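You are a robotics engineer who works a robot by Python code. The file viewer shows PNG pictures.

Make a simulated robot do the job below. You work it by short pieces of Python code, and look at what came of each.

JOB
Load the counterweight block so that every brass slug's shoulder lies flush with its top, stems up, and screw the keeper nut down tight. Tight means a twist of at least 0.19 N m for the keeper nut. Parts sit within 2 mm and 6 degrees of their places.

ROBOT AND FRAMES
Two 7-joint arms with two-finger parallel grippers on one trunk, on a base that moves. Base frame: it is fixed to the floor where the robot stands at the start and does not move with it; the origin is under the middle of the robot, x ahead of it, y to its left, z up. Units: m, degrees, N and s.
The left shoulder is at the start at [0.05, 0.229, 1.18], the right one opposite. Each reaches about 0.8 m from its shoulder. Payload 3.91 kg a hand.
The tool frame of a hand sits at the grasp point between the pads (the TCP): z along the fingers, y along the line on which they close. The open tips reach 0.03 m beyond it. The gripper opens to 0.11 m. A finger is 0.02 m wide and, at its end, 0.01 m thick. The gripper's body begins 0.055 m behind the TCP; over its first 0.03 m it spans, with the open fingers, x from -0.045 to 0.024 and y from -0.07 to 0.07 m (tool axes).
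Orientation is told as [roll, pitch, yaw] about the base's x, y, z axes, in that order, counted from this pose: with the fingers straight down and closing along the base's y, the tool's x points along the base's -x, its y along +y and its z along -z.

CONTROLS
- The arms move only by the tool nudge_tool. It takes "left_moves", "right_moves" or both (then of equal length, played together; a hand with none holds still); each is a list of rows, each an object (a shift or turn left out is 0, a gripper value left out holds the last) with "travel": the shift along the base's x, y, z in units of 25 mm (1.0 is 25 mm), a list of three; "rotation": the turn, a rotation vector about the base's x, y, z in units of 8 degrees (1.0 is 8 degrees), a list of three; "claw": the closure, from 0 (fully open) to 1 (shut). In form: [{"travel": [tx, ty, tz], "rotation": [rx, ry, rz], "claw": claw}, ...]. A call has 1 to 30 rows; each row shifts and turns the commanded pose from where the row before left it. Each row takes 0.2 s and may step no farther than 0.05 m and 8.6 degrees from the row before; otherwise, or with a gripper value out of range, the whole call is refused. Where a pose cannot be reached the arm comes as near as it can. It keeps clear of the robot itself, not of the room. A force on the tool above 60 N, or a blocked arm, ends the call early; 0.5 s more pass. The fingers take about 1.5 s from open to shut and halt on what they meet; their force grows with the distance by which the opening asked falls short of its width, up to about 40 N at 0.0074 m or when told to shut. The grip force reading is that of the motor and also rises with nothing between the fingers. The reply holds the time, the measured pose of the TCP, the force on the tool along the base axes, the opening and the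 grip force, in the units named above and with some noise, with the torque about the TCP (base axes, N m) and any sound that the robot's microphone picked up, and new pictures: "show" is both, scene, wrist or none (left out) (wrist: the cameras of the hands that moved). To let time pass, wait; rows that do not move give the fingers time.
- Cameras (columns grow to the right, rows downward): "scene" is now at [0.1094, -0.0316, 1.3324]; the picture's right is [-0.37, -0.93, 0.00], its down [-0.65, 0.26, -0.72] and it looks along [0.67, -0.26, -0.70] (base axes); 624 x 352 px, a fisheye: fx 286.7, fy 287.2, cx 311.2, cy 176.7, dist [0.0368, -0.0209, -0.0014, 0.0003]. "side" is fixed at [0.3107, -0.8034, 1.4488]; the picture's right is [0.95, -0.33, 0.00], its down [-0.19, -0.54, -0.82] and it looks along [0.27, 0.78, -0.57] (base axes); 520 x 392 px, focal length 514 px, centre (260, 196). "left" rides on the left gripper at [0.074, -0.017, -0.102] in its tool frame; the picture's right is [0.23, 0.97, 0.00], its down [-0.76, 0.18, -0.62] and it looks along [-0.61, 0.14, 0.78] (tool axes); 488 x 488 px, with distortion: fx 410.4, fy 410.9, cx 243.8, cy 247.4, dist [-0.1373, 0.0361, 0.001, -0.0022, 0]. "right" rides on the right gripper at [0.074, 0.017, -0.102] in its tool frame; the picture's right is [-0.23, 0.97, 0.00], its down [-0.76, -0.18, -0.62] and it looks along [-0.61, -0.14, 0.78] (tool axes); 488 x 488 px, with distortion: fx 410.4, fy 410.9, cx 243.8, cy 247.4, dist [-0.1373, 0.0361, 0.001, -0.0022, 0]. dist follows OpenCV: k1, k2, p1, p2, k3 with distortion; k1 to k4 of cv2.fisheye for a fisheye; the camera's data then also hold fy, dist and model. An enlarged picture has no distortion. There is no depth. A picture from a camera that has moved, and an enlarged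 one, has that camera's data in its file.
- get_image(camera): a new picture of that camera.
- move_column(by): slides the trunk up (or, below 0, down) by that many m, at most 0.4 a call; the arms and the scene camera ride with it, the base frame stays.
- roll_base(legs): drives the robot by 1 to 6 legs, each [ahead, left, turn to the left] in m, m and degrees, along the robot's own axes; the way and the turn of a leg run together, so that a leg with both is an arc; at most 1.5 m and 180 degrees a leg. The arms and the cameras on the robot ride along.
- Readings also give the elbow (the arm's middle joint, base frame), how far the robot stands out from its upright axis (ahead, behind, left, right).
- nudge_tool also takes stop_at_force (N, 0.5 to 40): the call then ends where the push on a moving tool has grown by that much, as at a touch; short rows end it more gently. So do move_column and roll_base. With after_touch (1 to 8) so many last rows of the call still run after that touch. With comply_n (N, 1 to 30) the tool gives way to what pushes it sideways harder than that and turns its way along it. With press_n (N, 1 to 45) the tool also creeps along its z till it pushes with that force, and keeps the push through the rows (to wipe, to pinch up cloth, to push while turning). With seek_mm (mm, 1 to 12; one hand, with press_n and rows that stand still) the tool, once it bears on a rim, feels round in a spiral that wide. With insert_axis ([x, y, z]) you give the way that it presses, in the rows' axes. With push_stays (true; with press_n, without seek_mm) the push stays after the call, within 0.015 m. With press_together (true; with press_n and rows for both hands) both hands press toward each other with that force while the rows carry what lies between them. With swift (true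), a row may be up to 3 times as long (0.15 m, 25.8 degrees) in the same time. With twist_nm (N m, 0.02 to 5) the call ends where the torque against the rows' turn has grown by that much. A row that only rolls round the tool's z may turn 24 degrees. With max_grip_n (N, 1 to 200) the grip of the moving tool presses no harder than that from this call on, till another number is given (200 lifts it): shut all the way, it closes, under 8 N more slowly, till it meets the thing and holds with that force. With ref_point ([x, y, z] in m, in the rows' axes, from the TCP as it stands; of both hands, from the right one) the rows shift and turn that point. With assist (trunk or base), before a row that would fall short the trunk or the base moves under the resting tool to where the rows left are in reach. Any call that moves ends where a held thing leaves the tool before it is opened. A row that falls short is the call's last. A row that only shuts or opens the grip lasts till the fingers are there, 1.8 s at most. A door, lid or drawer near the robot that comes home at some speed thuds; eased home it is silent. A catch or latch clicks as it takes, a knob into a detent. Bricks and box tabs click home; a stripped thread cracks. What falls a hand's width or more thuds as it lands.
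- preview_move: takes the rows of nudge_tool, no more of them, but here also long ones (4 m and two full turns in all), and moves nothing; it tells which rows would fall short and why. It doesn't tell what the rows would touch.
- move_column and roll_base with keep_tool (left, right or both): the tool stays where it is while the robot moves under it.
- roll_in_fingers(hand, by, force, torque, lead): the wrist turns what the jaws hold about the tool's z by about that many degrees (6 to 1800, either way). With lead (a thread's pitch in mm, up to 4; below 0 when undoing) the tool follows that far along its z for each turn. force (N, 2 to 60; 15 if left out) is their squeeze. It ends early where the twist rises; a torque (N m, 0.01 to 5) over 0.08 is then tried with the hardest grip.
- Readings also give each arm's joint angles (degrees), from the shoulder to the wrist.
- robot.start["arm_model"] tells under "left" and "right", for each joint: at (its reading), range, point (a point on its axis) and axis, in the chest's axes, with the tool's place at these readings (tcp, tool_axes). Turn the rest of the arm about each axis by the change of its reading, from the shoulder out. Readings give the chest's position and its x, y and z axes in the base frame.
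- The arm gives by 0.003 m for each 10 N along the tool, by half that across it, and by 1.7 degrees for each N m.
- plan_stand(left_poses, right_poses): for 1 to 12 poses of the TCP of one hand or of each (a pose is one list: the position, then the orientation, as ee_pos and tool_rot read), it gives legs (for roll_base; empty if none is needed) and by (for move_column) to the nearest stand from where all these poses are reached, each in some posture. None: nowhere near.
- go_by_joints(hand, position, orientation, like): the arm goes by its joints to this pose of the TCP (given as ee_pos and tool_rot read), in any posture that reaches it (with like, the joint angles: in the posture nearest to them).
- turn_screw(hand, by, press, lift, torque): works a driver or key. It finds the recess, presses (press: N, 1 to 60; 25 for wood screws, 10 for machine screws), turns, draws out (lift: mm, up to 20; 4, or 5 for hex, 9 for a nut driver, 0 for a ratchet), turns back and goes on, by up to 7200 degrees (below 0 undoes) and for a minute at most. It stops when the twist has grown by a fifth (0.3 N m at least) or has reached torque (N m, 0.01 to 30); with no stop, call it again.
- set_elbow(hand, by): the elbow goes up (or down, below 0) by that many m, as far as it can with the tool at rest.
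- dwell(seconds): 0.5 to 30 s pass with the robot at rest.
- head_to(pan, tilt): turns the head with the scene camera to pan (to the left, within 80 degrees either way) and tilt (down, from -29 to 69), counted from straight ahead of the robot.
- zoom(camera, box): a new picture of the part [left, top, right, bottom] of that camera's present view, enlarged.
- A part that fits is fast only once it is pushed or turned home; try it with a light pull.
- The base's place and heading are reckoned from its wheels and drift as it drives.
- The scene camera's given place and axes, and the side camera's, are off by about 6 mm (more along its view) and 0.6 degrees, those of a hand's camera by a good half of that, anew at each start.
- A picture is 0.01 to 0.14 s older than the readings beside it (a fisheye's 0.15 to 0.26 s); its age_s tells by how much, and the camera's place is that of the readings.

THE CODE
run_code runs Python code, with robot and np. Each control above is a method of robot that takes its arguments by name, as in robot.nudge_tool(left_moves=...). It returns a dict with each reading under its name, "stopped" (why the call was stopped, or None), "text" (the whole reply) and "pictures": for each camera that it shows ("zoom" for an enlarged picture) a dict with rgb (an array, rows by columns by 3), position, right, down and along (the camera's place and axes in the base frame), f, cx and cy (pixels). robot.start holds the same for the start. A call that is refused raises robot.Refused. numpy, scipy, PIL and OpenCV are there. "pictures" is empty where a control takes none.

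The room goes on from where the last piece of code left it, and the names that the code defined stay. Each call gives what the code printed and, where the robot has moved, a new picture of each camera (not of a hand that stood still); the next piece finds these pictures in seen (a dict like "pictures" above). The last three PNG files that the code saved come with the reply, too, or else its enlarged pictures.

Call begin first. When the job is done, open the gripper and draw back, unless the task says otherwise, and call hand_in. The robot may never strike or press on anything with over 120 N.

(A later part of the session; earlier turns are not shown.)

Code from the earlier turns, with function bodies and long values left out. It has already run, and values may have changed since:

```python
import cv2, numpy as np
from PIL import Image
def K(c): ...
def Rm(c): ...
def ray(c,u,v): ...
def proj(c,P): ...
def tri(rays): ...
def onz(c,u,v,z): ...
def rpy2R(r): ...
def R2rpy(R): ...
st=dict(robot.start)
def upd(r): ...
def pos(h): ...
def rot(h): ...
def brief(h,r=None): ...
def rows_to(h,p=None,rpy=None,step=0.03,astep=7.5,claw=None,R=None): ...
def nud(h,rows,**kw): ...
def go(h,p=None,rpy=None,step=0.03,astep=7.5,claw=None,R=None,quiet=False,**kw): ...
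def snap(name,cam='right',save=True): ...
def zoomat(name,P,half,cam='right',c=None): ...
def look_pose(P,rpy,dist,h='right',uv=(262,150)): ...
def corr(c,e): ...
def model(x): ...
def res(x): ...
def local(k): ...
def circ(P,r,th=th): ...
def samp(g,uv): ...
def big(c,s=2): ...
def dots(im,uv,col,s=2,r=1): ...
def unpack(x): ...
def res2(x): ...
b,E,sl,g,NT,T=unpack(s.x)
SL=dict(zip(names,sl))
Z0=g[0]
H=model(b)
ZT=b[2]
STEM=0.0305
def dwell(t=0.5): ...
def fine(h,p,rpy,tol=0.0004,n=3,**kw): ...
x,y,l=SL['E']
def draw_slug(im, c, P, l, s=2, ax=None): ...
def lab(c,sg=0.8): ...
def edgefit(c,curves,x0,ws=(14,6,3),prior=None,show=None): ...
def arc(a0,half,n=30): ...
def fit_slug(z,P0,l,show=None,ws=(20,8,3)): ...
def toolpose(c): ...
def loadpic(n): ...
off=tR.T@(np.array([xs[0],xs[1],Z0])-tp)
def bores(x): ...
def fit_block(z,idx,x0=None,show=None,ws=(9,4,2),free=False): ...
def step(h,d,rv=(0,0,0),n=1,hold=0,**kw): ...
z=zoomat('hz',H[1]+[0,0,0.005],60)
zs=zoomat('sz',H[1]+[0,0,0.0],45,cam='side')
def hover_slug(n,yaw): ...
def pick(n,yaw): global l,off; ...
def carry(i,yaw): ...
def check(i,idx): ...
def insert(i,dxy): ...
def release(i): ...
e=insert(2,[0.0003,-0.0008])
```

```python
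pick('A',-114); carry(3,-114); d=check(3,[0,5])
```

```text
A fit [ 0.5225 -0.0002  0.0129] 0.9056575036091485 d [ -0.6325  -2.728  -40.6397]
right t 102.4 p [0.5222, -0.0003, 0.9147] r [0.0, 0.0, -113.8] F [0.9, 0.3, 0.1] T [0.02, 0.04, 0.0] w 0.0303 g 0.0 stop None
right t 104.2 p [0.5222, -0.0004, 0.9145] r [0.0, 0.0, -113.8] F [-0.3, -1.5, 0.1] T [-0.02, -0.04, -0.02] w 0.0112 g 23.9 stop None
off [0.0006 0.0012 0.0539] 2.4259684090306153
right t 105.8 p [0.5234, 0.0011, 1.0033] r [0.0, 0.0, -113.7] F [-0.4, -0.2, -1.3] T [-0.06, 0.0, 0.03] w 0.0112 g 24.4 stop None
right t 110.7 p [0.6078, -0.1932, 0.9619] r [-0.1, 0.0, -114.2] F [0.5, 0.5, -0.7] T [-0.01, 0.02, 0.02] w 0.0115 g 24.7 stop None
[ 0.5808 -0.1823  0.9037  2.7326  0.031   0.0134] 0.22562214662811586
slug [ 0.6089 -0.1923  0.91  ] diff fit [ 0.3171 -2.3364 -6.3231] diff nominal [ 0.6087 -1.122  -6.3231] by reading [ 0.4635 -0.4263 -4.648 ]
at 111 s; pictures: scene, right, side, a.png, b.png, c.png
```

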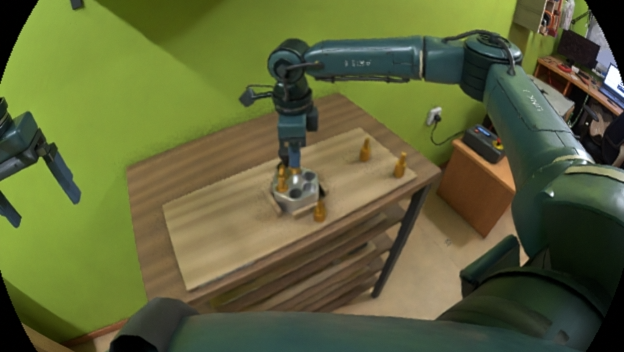

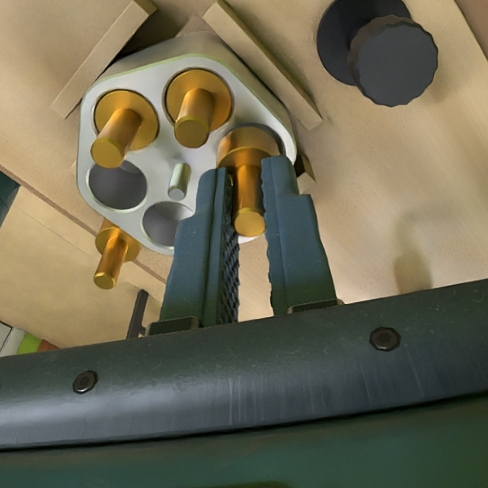

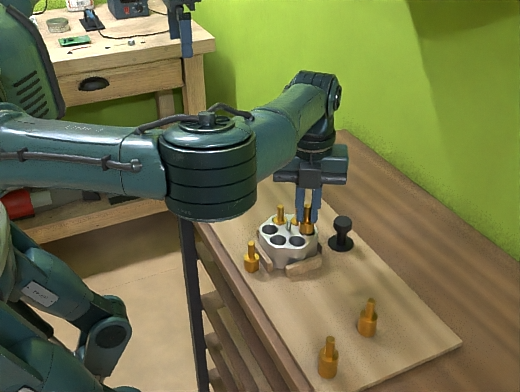

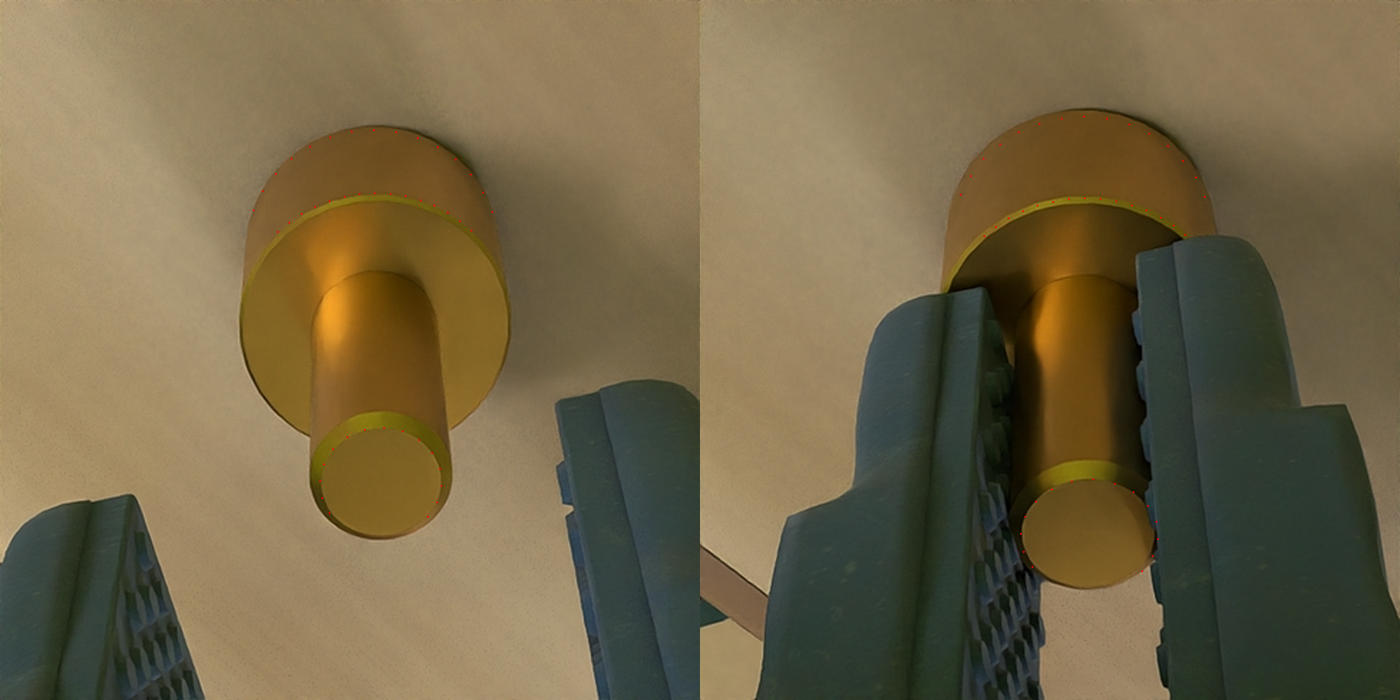

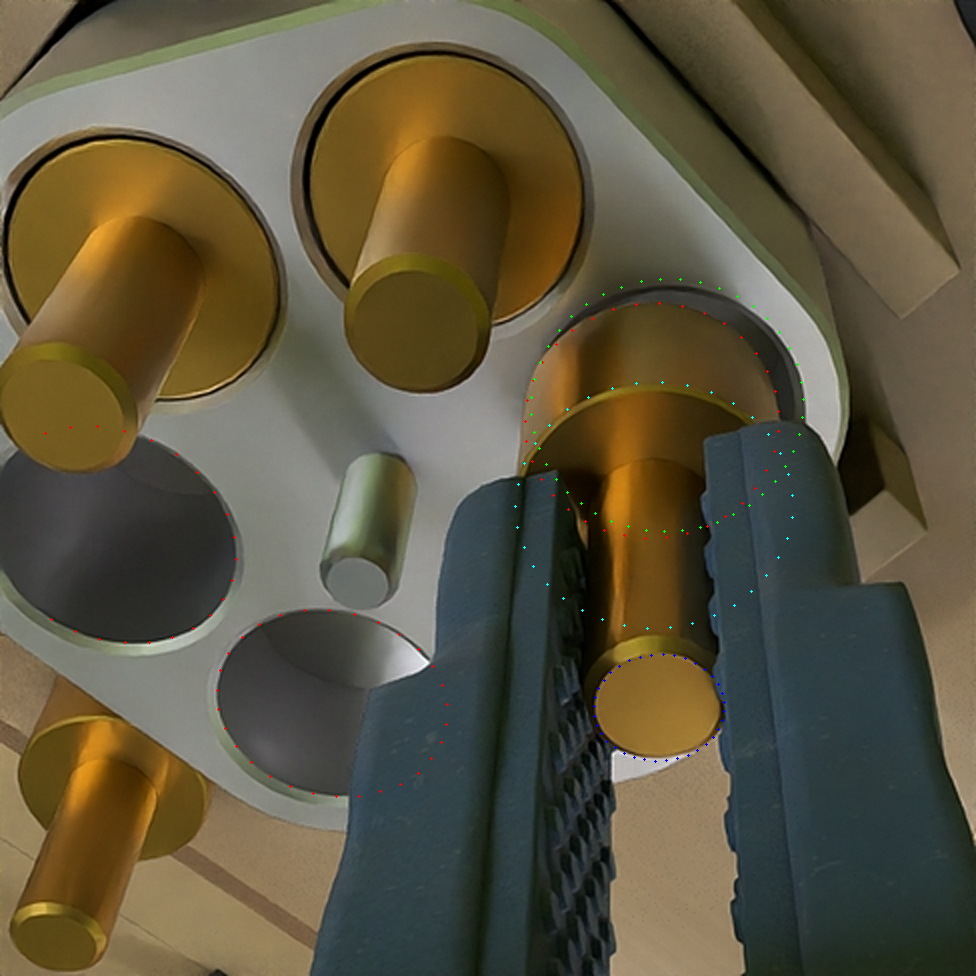

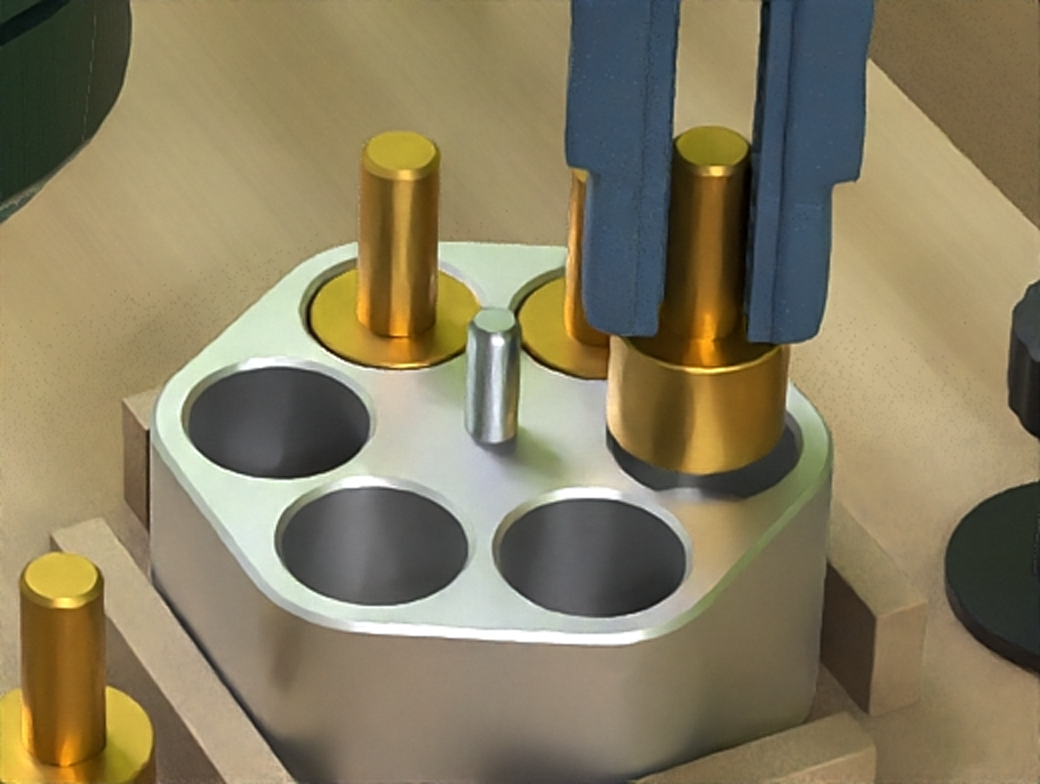

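```python
e=insert(3,[0.0007,-0.0020])
if abs(e)<2: release(3)
```

```text
right t 113.4 p [0.6087, -0.1948, 0.9504] r [-0.1, 0.0, -114.2] F [0.1, 0.0, -1.0] T [-0.01, 0.03, -0.02] w 0.0115 g 25.2 stop None
right t 115.5 p [0.609, -0.1938, 0.942] r [-0.1, 0.0, -114.2] F [-0.6, 0.1, 0.3] T [0.01, 0.02, 0.0] w 0.0115 g 25.1 stop stopped in row 8 (right hand): the force on the tool changed by as much as was asked; the commanded pose now lies on the row's line, as far along as the tool got
right t 116.1 p [0.609, -0.1938, 0.942] r [-0.1, 0.0, -114.2] F [0.1, -0.6, 0.3] T [-0.01, -0.03, -0.02] w 0.0115 g 24.9 stop None
shoulder above top, mm 2.6594370805997913
at 116 s; pictures: scene, right, side, 207_zoom.png
```

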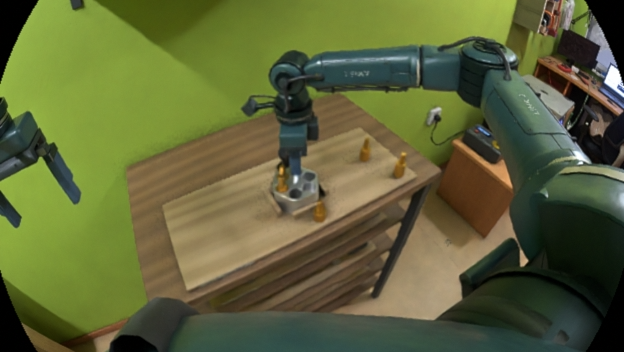

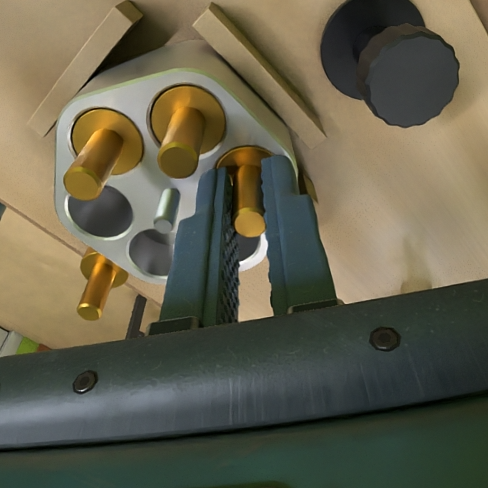

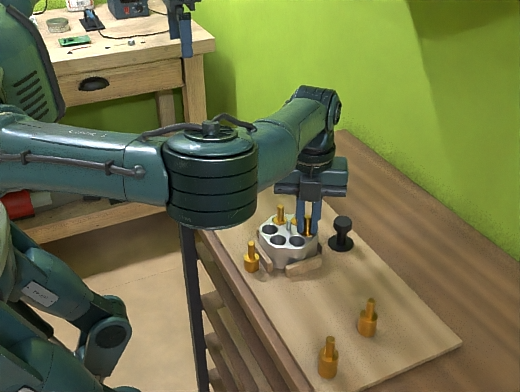

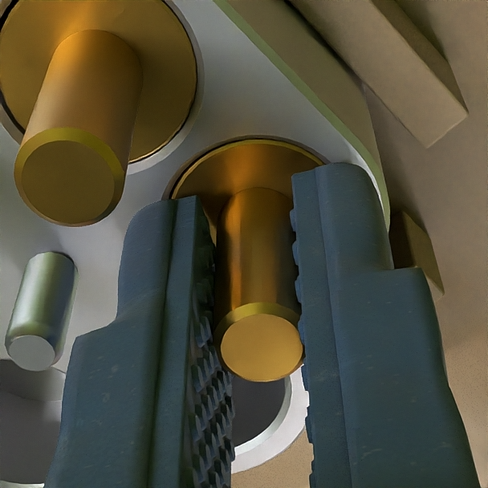

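```python
release(3)
```

```text
right t 119.4 p [0.6089, -0.1958, 0.9904] r [-0.1, 0.0, -114.2] F [0.5, -0.3, 0.6] T [0.0, -0.04, 0.02] w 0.0192 g 0.0 stop None
at 119 s; pictures: scene, right, side, a.png, b.png
```

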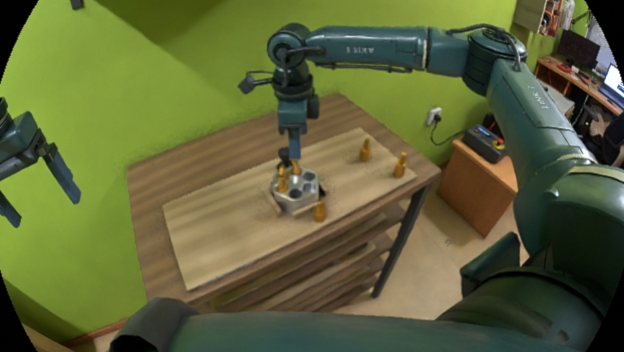

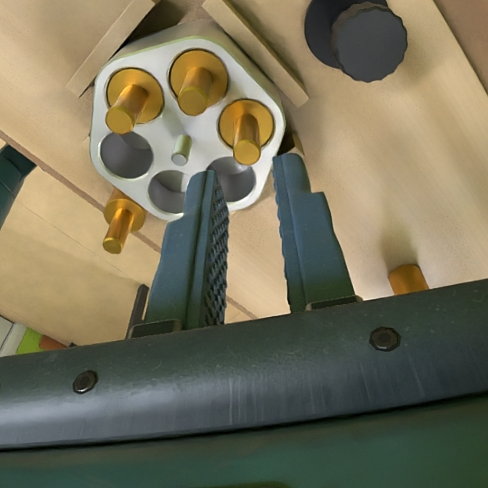

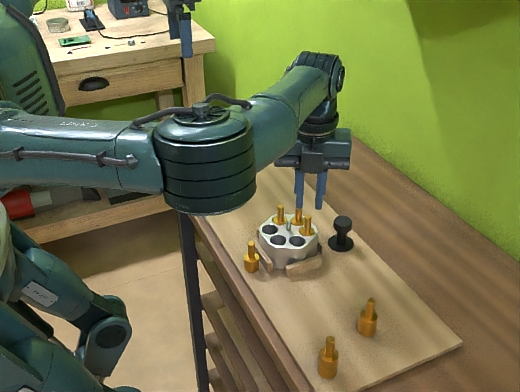

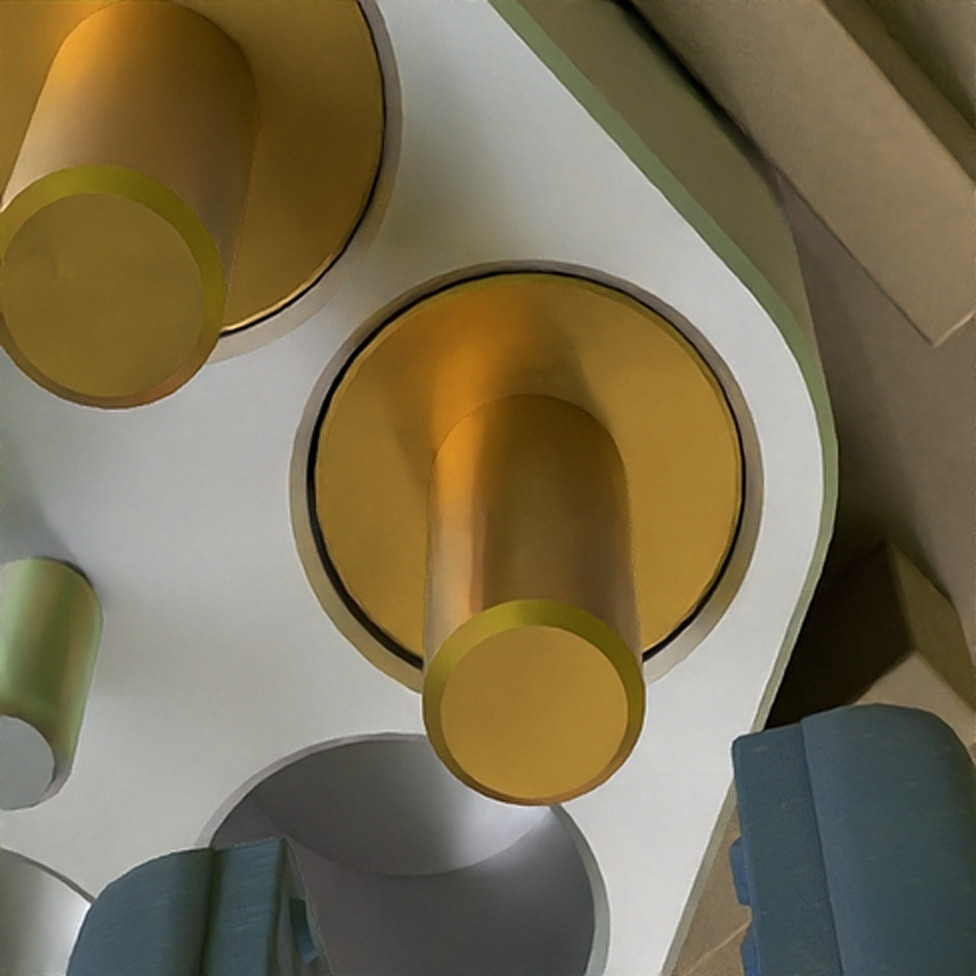

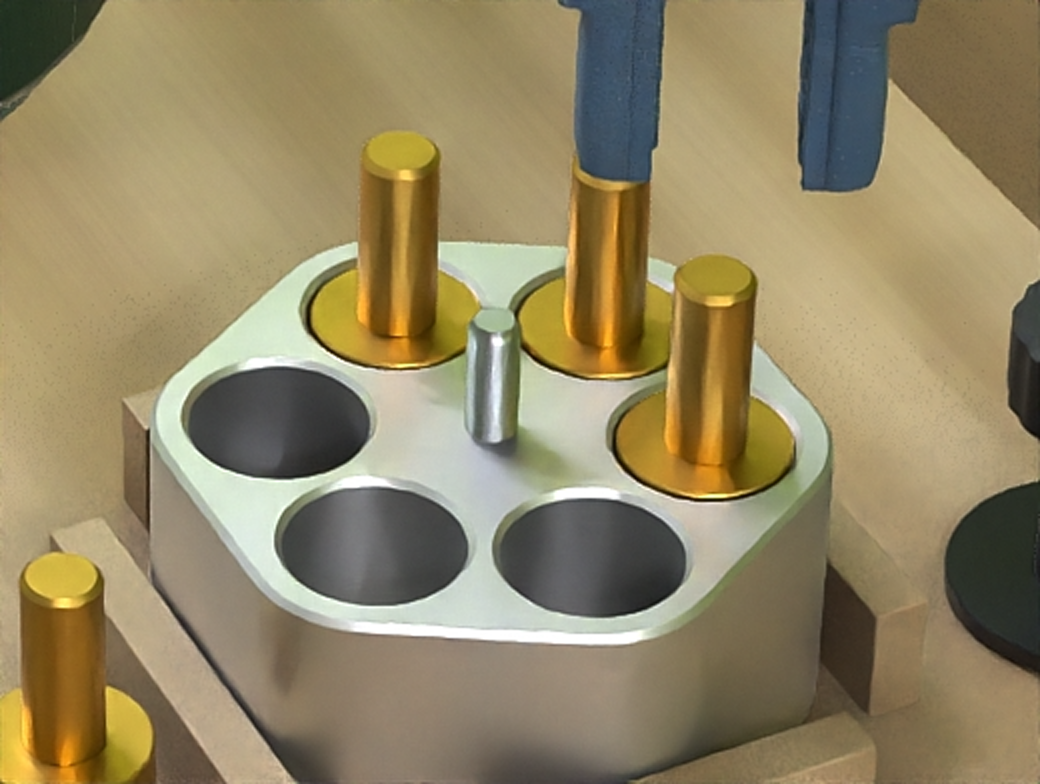

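```python
pick('D',-114); carry(0,-114); d=check(0,[4])
```

```text
D fit [ 0.5397 -0.4263  0.0129] 0.9191136623178737 d [ -2.7451  -2.167  -40.0904]
right t 125.1 p [0.5399, -0.4266, 0.9315] r [-0.1, 0.0, -114.1] F [0.4, -0.5, 0.1] T [-0.01, 0.03, 0.0] w 0.0304 g 0.1 stop None
right t 126.9 p [0.5397, -0.427, 0.9316] r [0.5, -0.1, -113.8] F [-0.4, -0.7, 0.4] T [0.02, 0.01, 0.0] w 0.0116 g 24.6 stop None
off [0.0006 0.0005 0.0699] 0.8740753315219614
right t 128.5 p [0.5378, -0.4271, 1.0191] r [0.5, -0.1, -113.8] F [0.7, 0.3, -1.8] T [0.04, -0.02, 0.01] w 0.0116 g 25.4 stop None
right t 133.4 p [0.5513, -0.169, 0.979] r [0.1, -0.1, -114.2] F [0.4, 0.2, -1.6] T [0.02, -0.02, -0.01] w 0.0116 g 24.5 stop None
[ 0.5796 -0.1832  0.9037  2.7271  0.031   0.0136] 0.3832129454050396
slug [ 0.5516 -0.1681  0.9115] diff fit [-0.3368 -2.629  -7.8571] diff nominal [ 1.2076 -0.3574 -7.857 ] by reading [ 0.9198  0.1375 -5.8997]
at 134 s; pictures: scene, right, side, a.png, b.png, c.png
```

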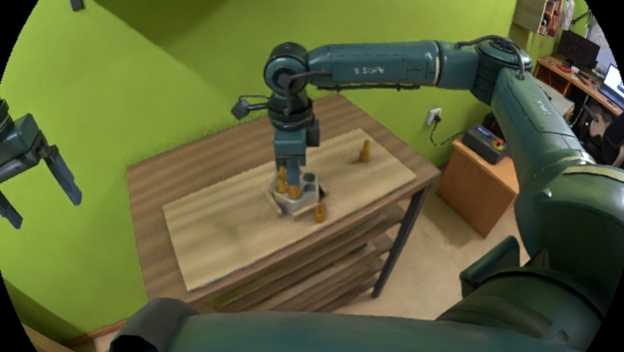

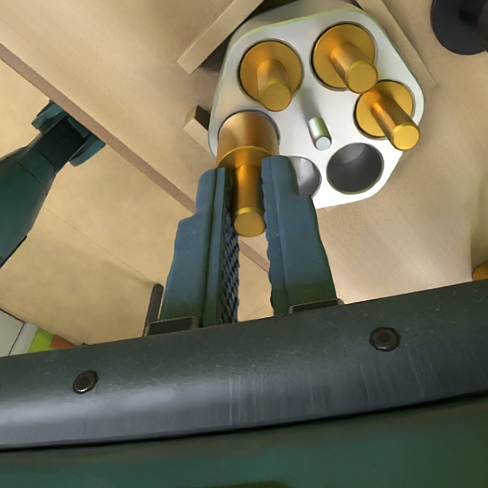

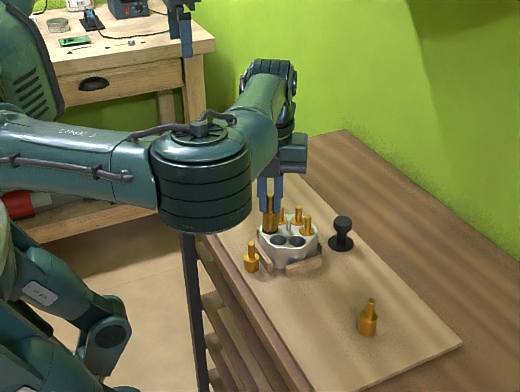

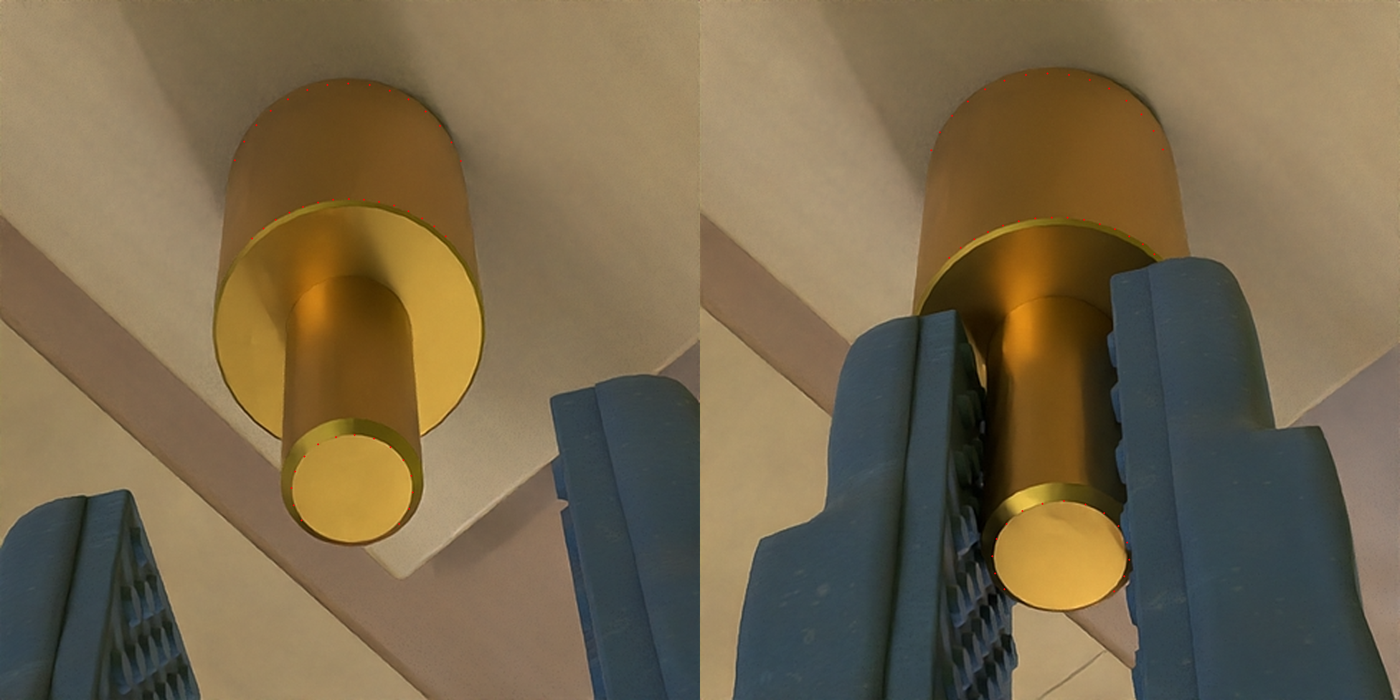

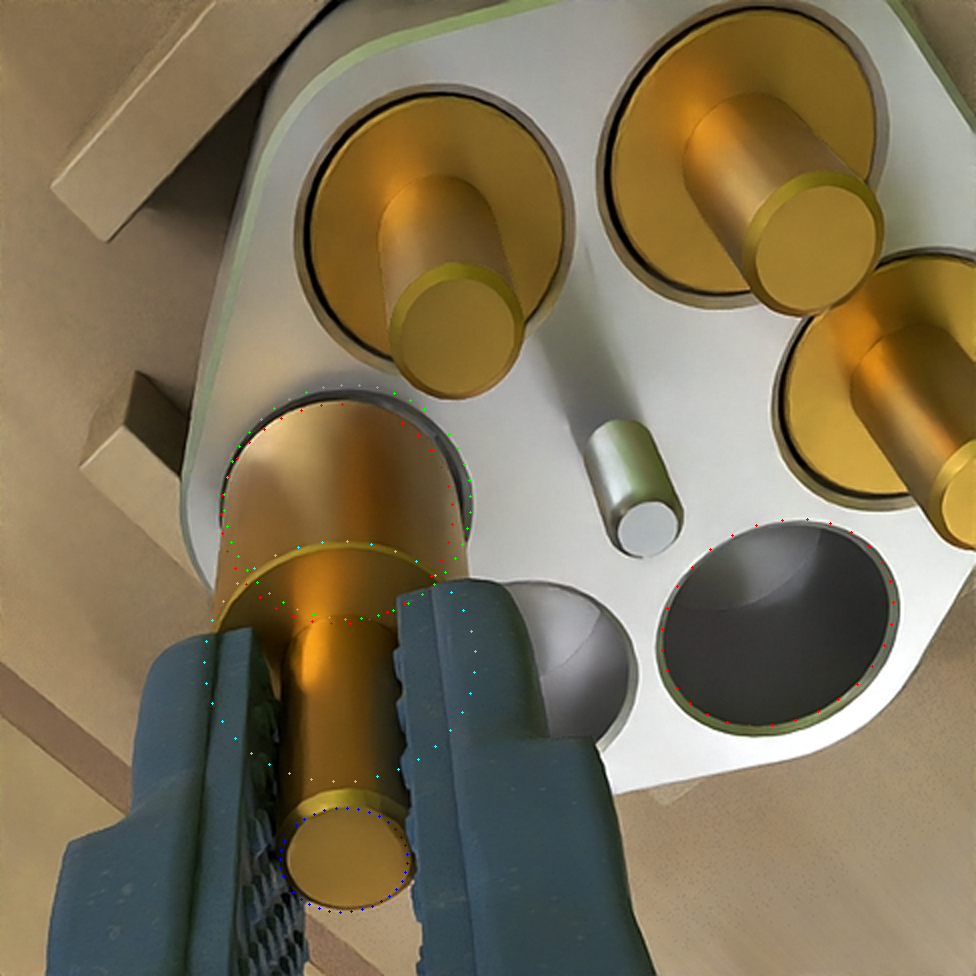

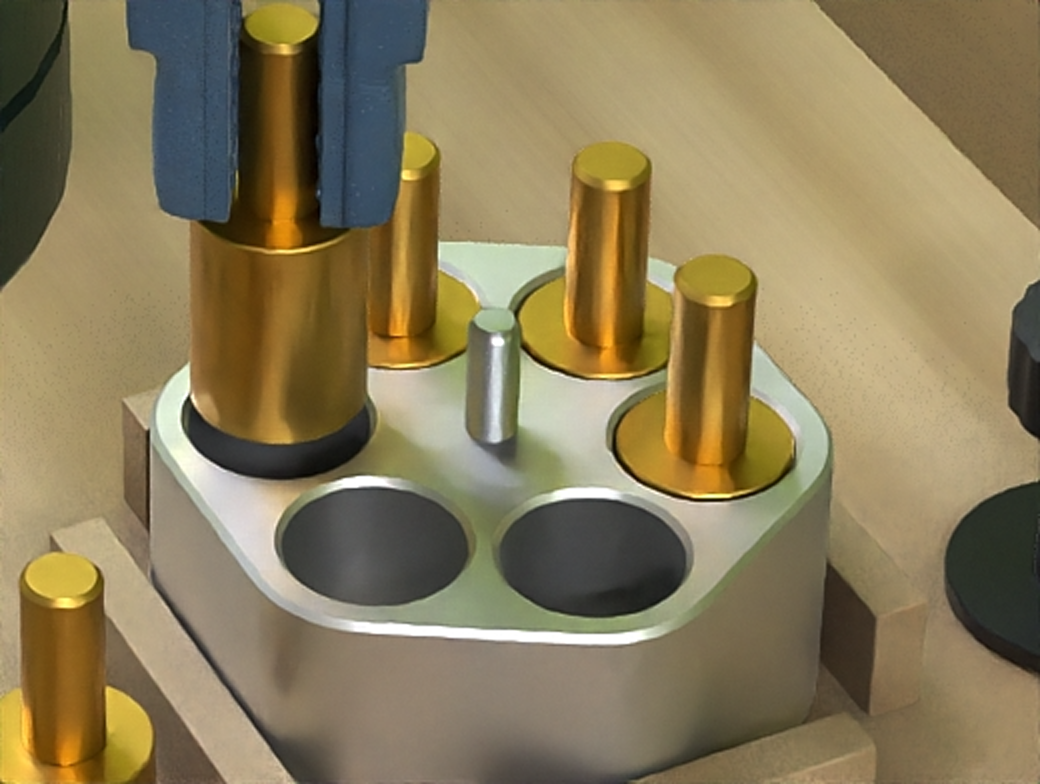

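```python
e=insert(0,[-0.0004,-0.0019])
if abs(e)<3: release(0)
```

```text
right t 136.2 p [0.5521, -0.1708, 0.9682] r [0.1, -0.1, -114.2] F [0.3, 0.0, -1.8] T [0.02, 0.02, 0.01] w 0.0116 g 25.1 stop None
right t 138.7 p [0.5534, -0.1704, 0.9411] r [0.1, 0.0, -114.2] F [0.2, -0.1, 1.2] T [-0.04, 0.04, 0.03] w 0.0116 g 25.3 stop stopped in row 10 (right hand): the force on the tool changed by as much as was asked; the commanded pose now lies on the row's line, as far along as the tool got
right t 139.3 p [0.5534, -0.1704, 0.9411] r [0.1, 0.0, -114.2] F [-0.1, 0.0, -1.0] T [0.01, 0.0, 0.01] w 0.0116 g 24.5 stop None
shoulder above top, mm 1.5957482732993356
right t 142.4 p [0.5507, -0.1701, 0.9892] r [0.1, 0.0, -114.2] F [-0.6, 0.1, -0.4] T [-0.01, 0.02, 0.03] w 0.0197 g 0.0 stop None
at 142 s; pictures: scene, right, side, a.png, b.png
```

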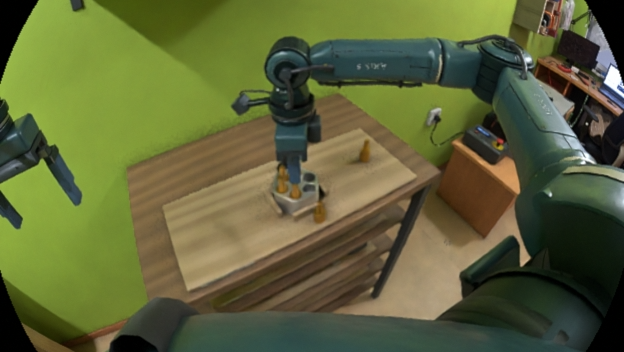

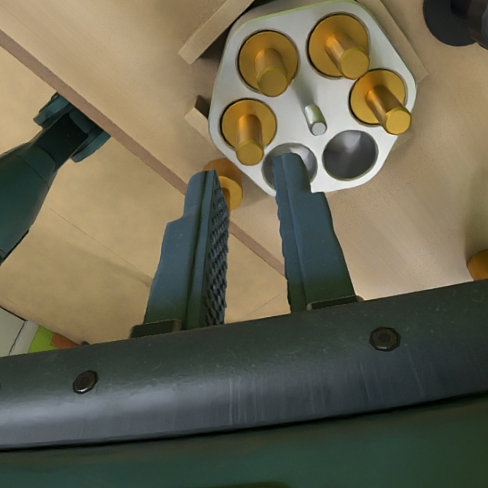

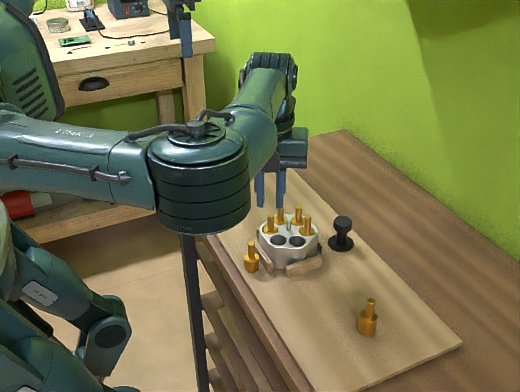

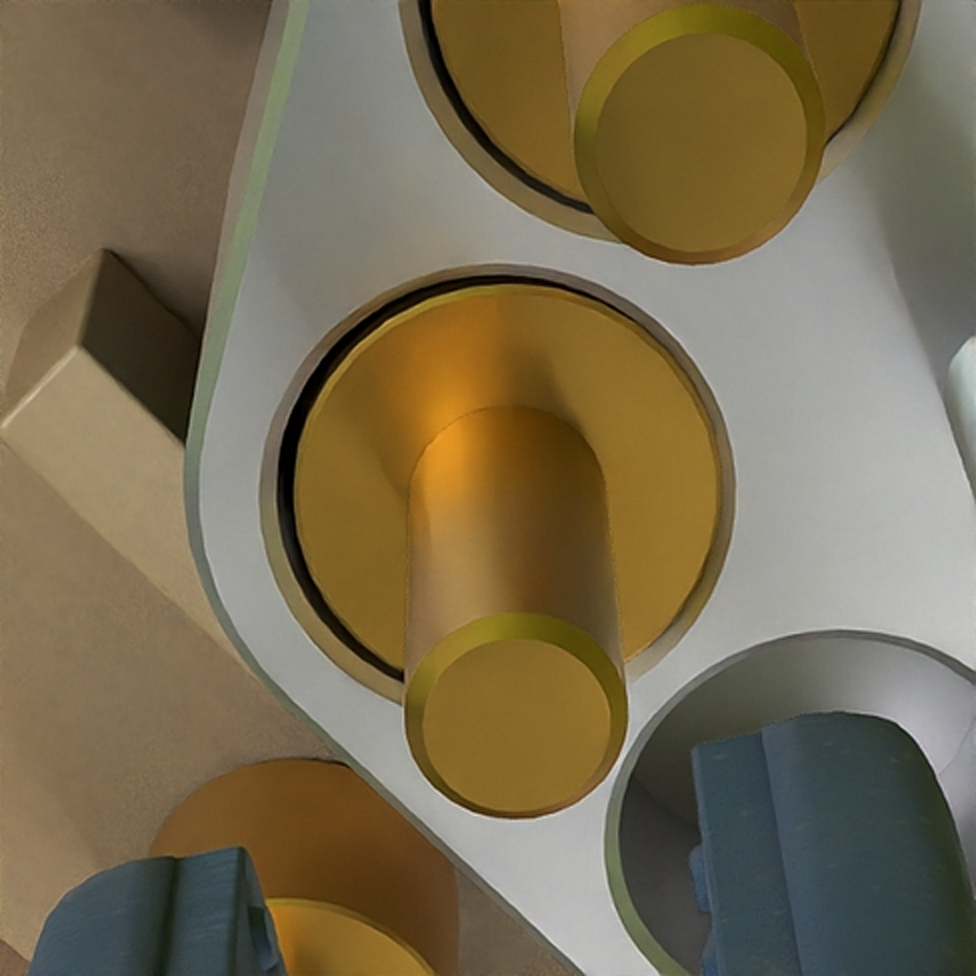

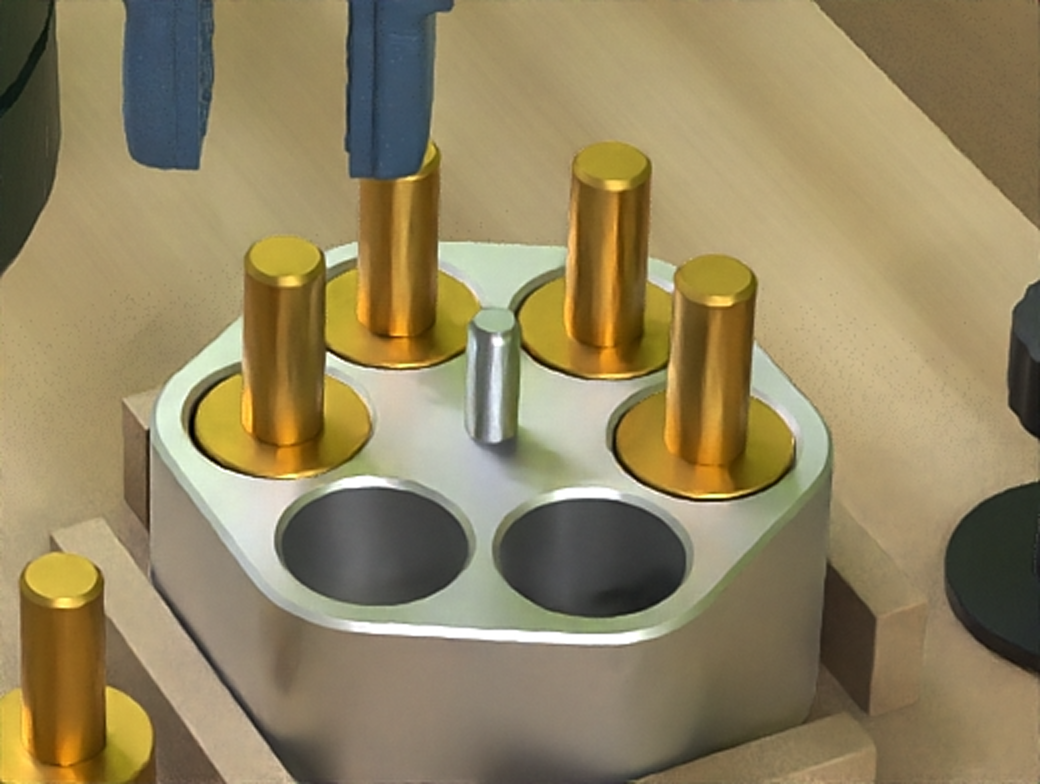

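```python
pick('F',6); carry(4,6); d=check(4,[5])
```

```text
F fit [ 0.6251 -0.3812  0.0129] 1.0696183152433898 d [  0.2883  -1.045  -38.3549]
right t 149.9 p [0.624, -0.3825, 0.9279] r [-0.5, 0.2, 6.2] F [0.4, 0.2, 0.6] T [0.02, -0.01, 0.01] w 0.0303 g 0.1 stop None
right t 151.7 p [0.6241, -0.3823, 0.9281] r [-0.4, 0.2, 5.7] F [-0.4, -0.6, -0.1] T [0.01, 0.0, 0.0] w 0.0114 g 24.0 stop None
off [-0.0011  0.0013  0.0677] 0.9480940474995389
right t 153.3 p [0.6245, -0.3823, 1.0164] r [-0.5, 0.2, 5.7] F [0.5, 0.1, -1.7] T [-0.02, 0.01, 0.01] w 0.0113 g 23.5 stop None
right t 157.7 p [0.5829, -0.2126, 0.9771] r [-0.1, -0.2, 5.7] F [-0.6, 0.6, -1.3] T [-0.01, 0.03, -0.04] w 0.0113 g 23.0 stop None
[ 0.5831 -0.1805  0.9037  2.7271  0.031   0.0137] 0.4481388893291397
slug [ 0.5856 -0.2104  0.9105] diff fit [ 0.8809 -0.8778 -6.8633] diff nominal [-1.0953 -1.3308 -6.8632] by reading [ 0.5162 -0.3162 -5.8516]
at 158 s; pictures: scene, right, side, a.png, b.png, c.png
```

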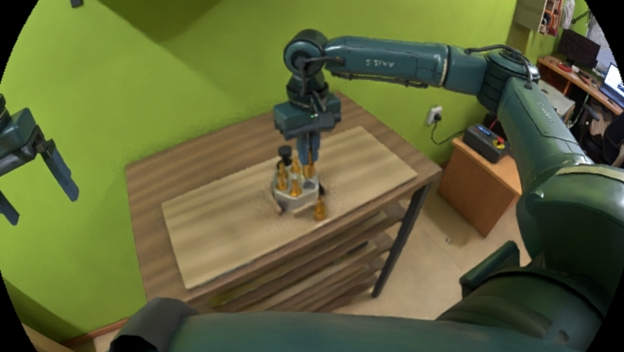

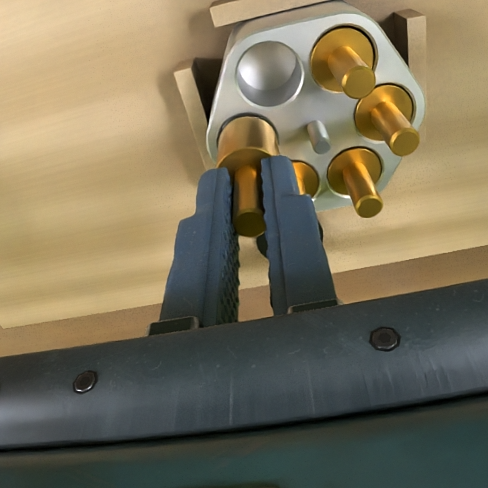

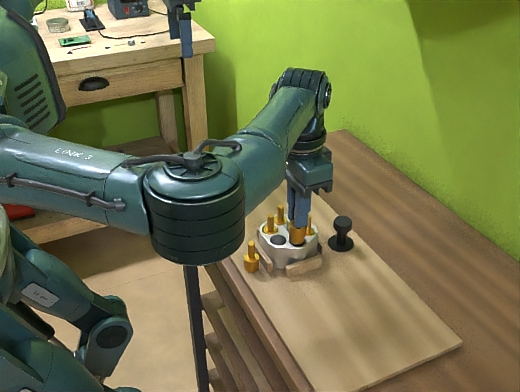

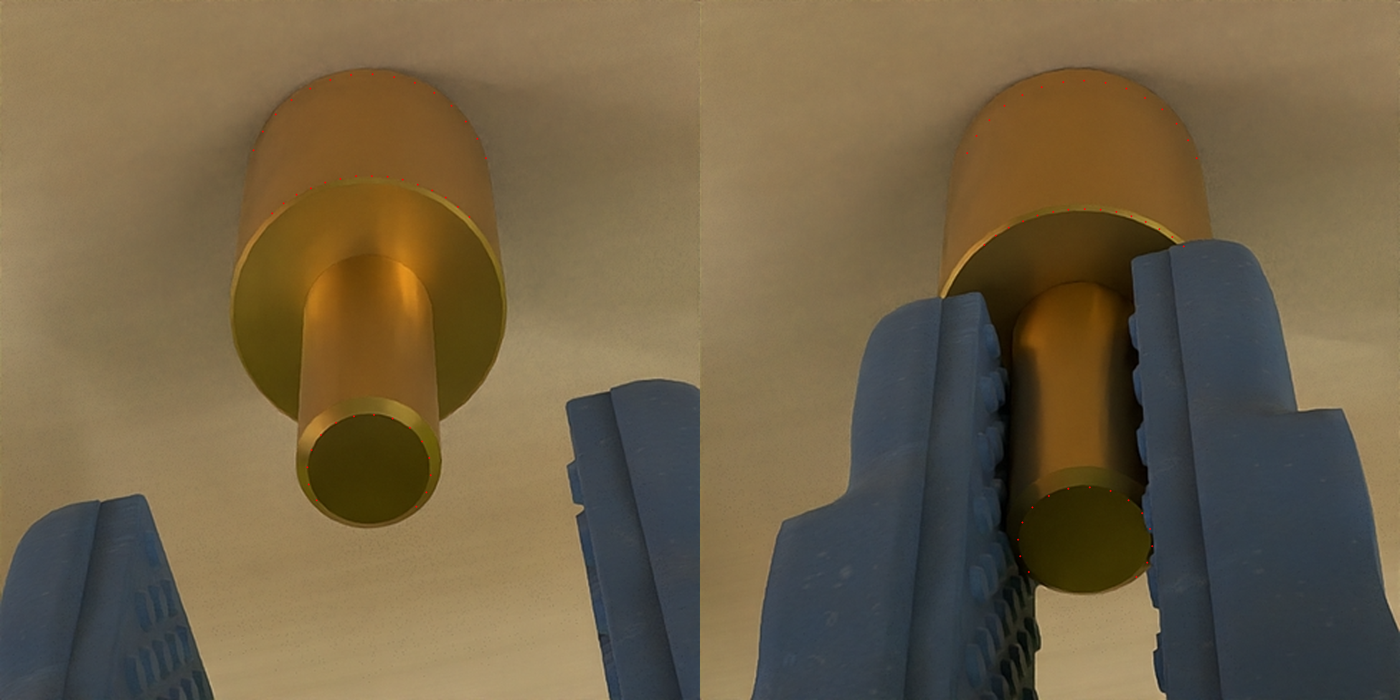

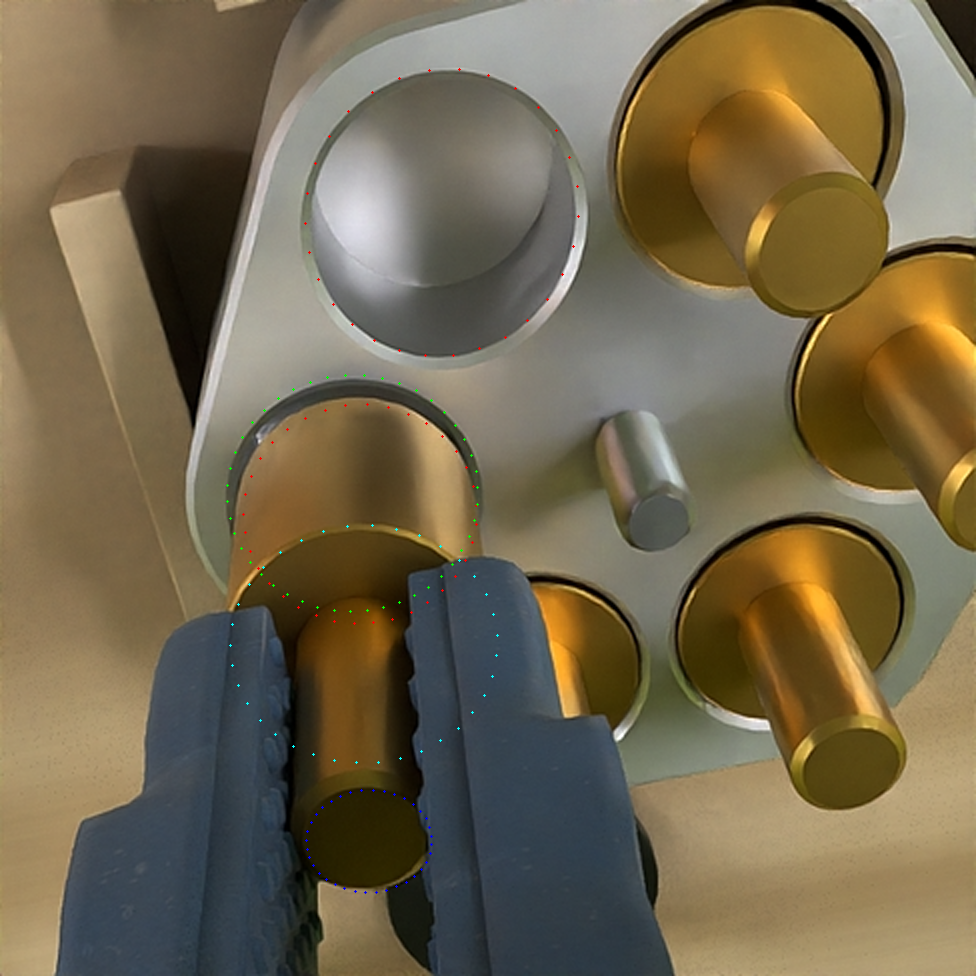

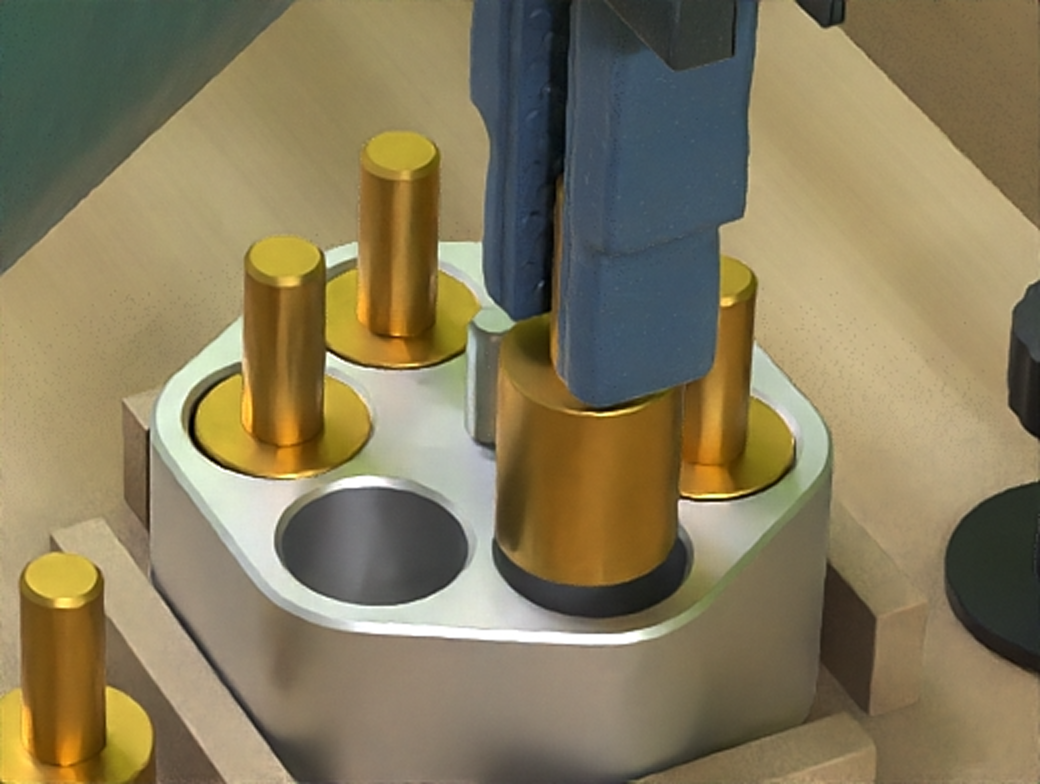

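```python
e=insert(4,[0.0009,-0.0005])
if abs(e)<3: release(4)
```

```text
right t 160.1 p [0.5844, -0.2112, 0.9664] r [-0.3, -0.2, 5.8] F [-0.9, -0.5, -2.4] T [0.01, 0.0, 0.02] w 0.0113 g 23.7 stop None
right t 162.6 p [0.5839, -0.2125, 0.9419] r [-0.3, -0.2, 5.8] F [-1.0, 0.7, 0.3] T [0.03, 0.02, 0.0] w 0.0113 g 23.1 stop stopped in row 10 (right hand): the force on the tool changed by as much as was asked; the commanded pose now lies on the row's line, as far along as the tool got
right t 163.2 p [0.5839, -0.2125, 0.9419] r [-0.3, -0.2, 5.8] F [-0.4, 0.2, -0.3] T [0.0, 0.03, 0.03] w 0.0113 g 24.0 stop None
shoulder above top, mm 0.40813939240802455
right t 166.2 p [0.5842, -0.2126, 0.9923] r [-0.3, -0.2, 5.8] F [0.0, 0.5, -0.2] T [0.0, -0.01, 0.0] w 0.0193 g 0.0 stop None
at 166 s; pictures: scene, right, side, a.png, b.png
```

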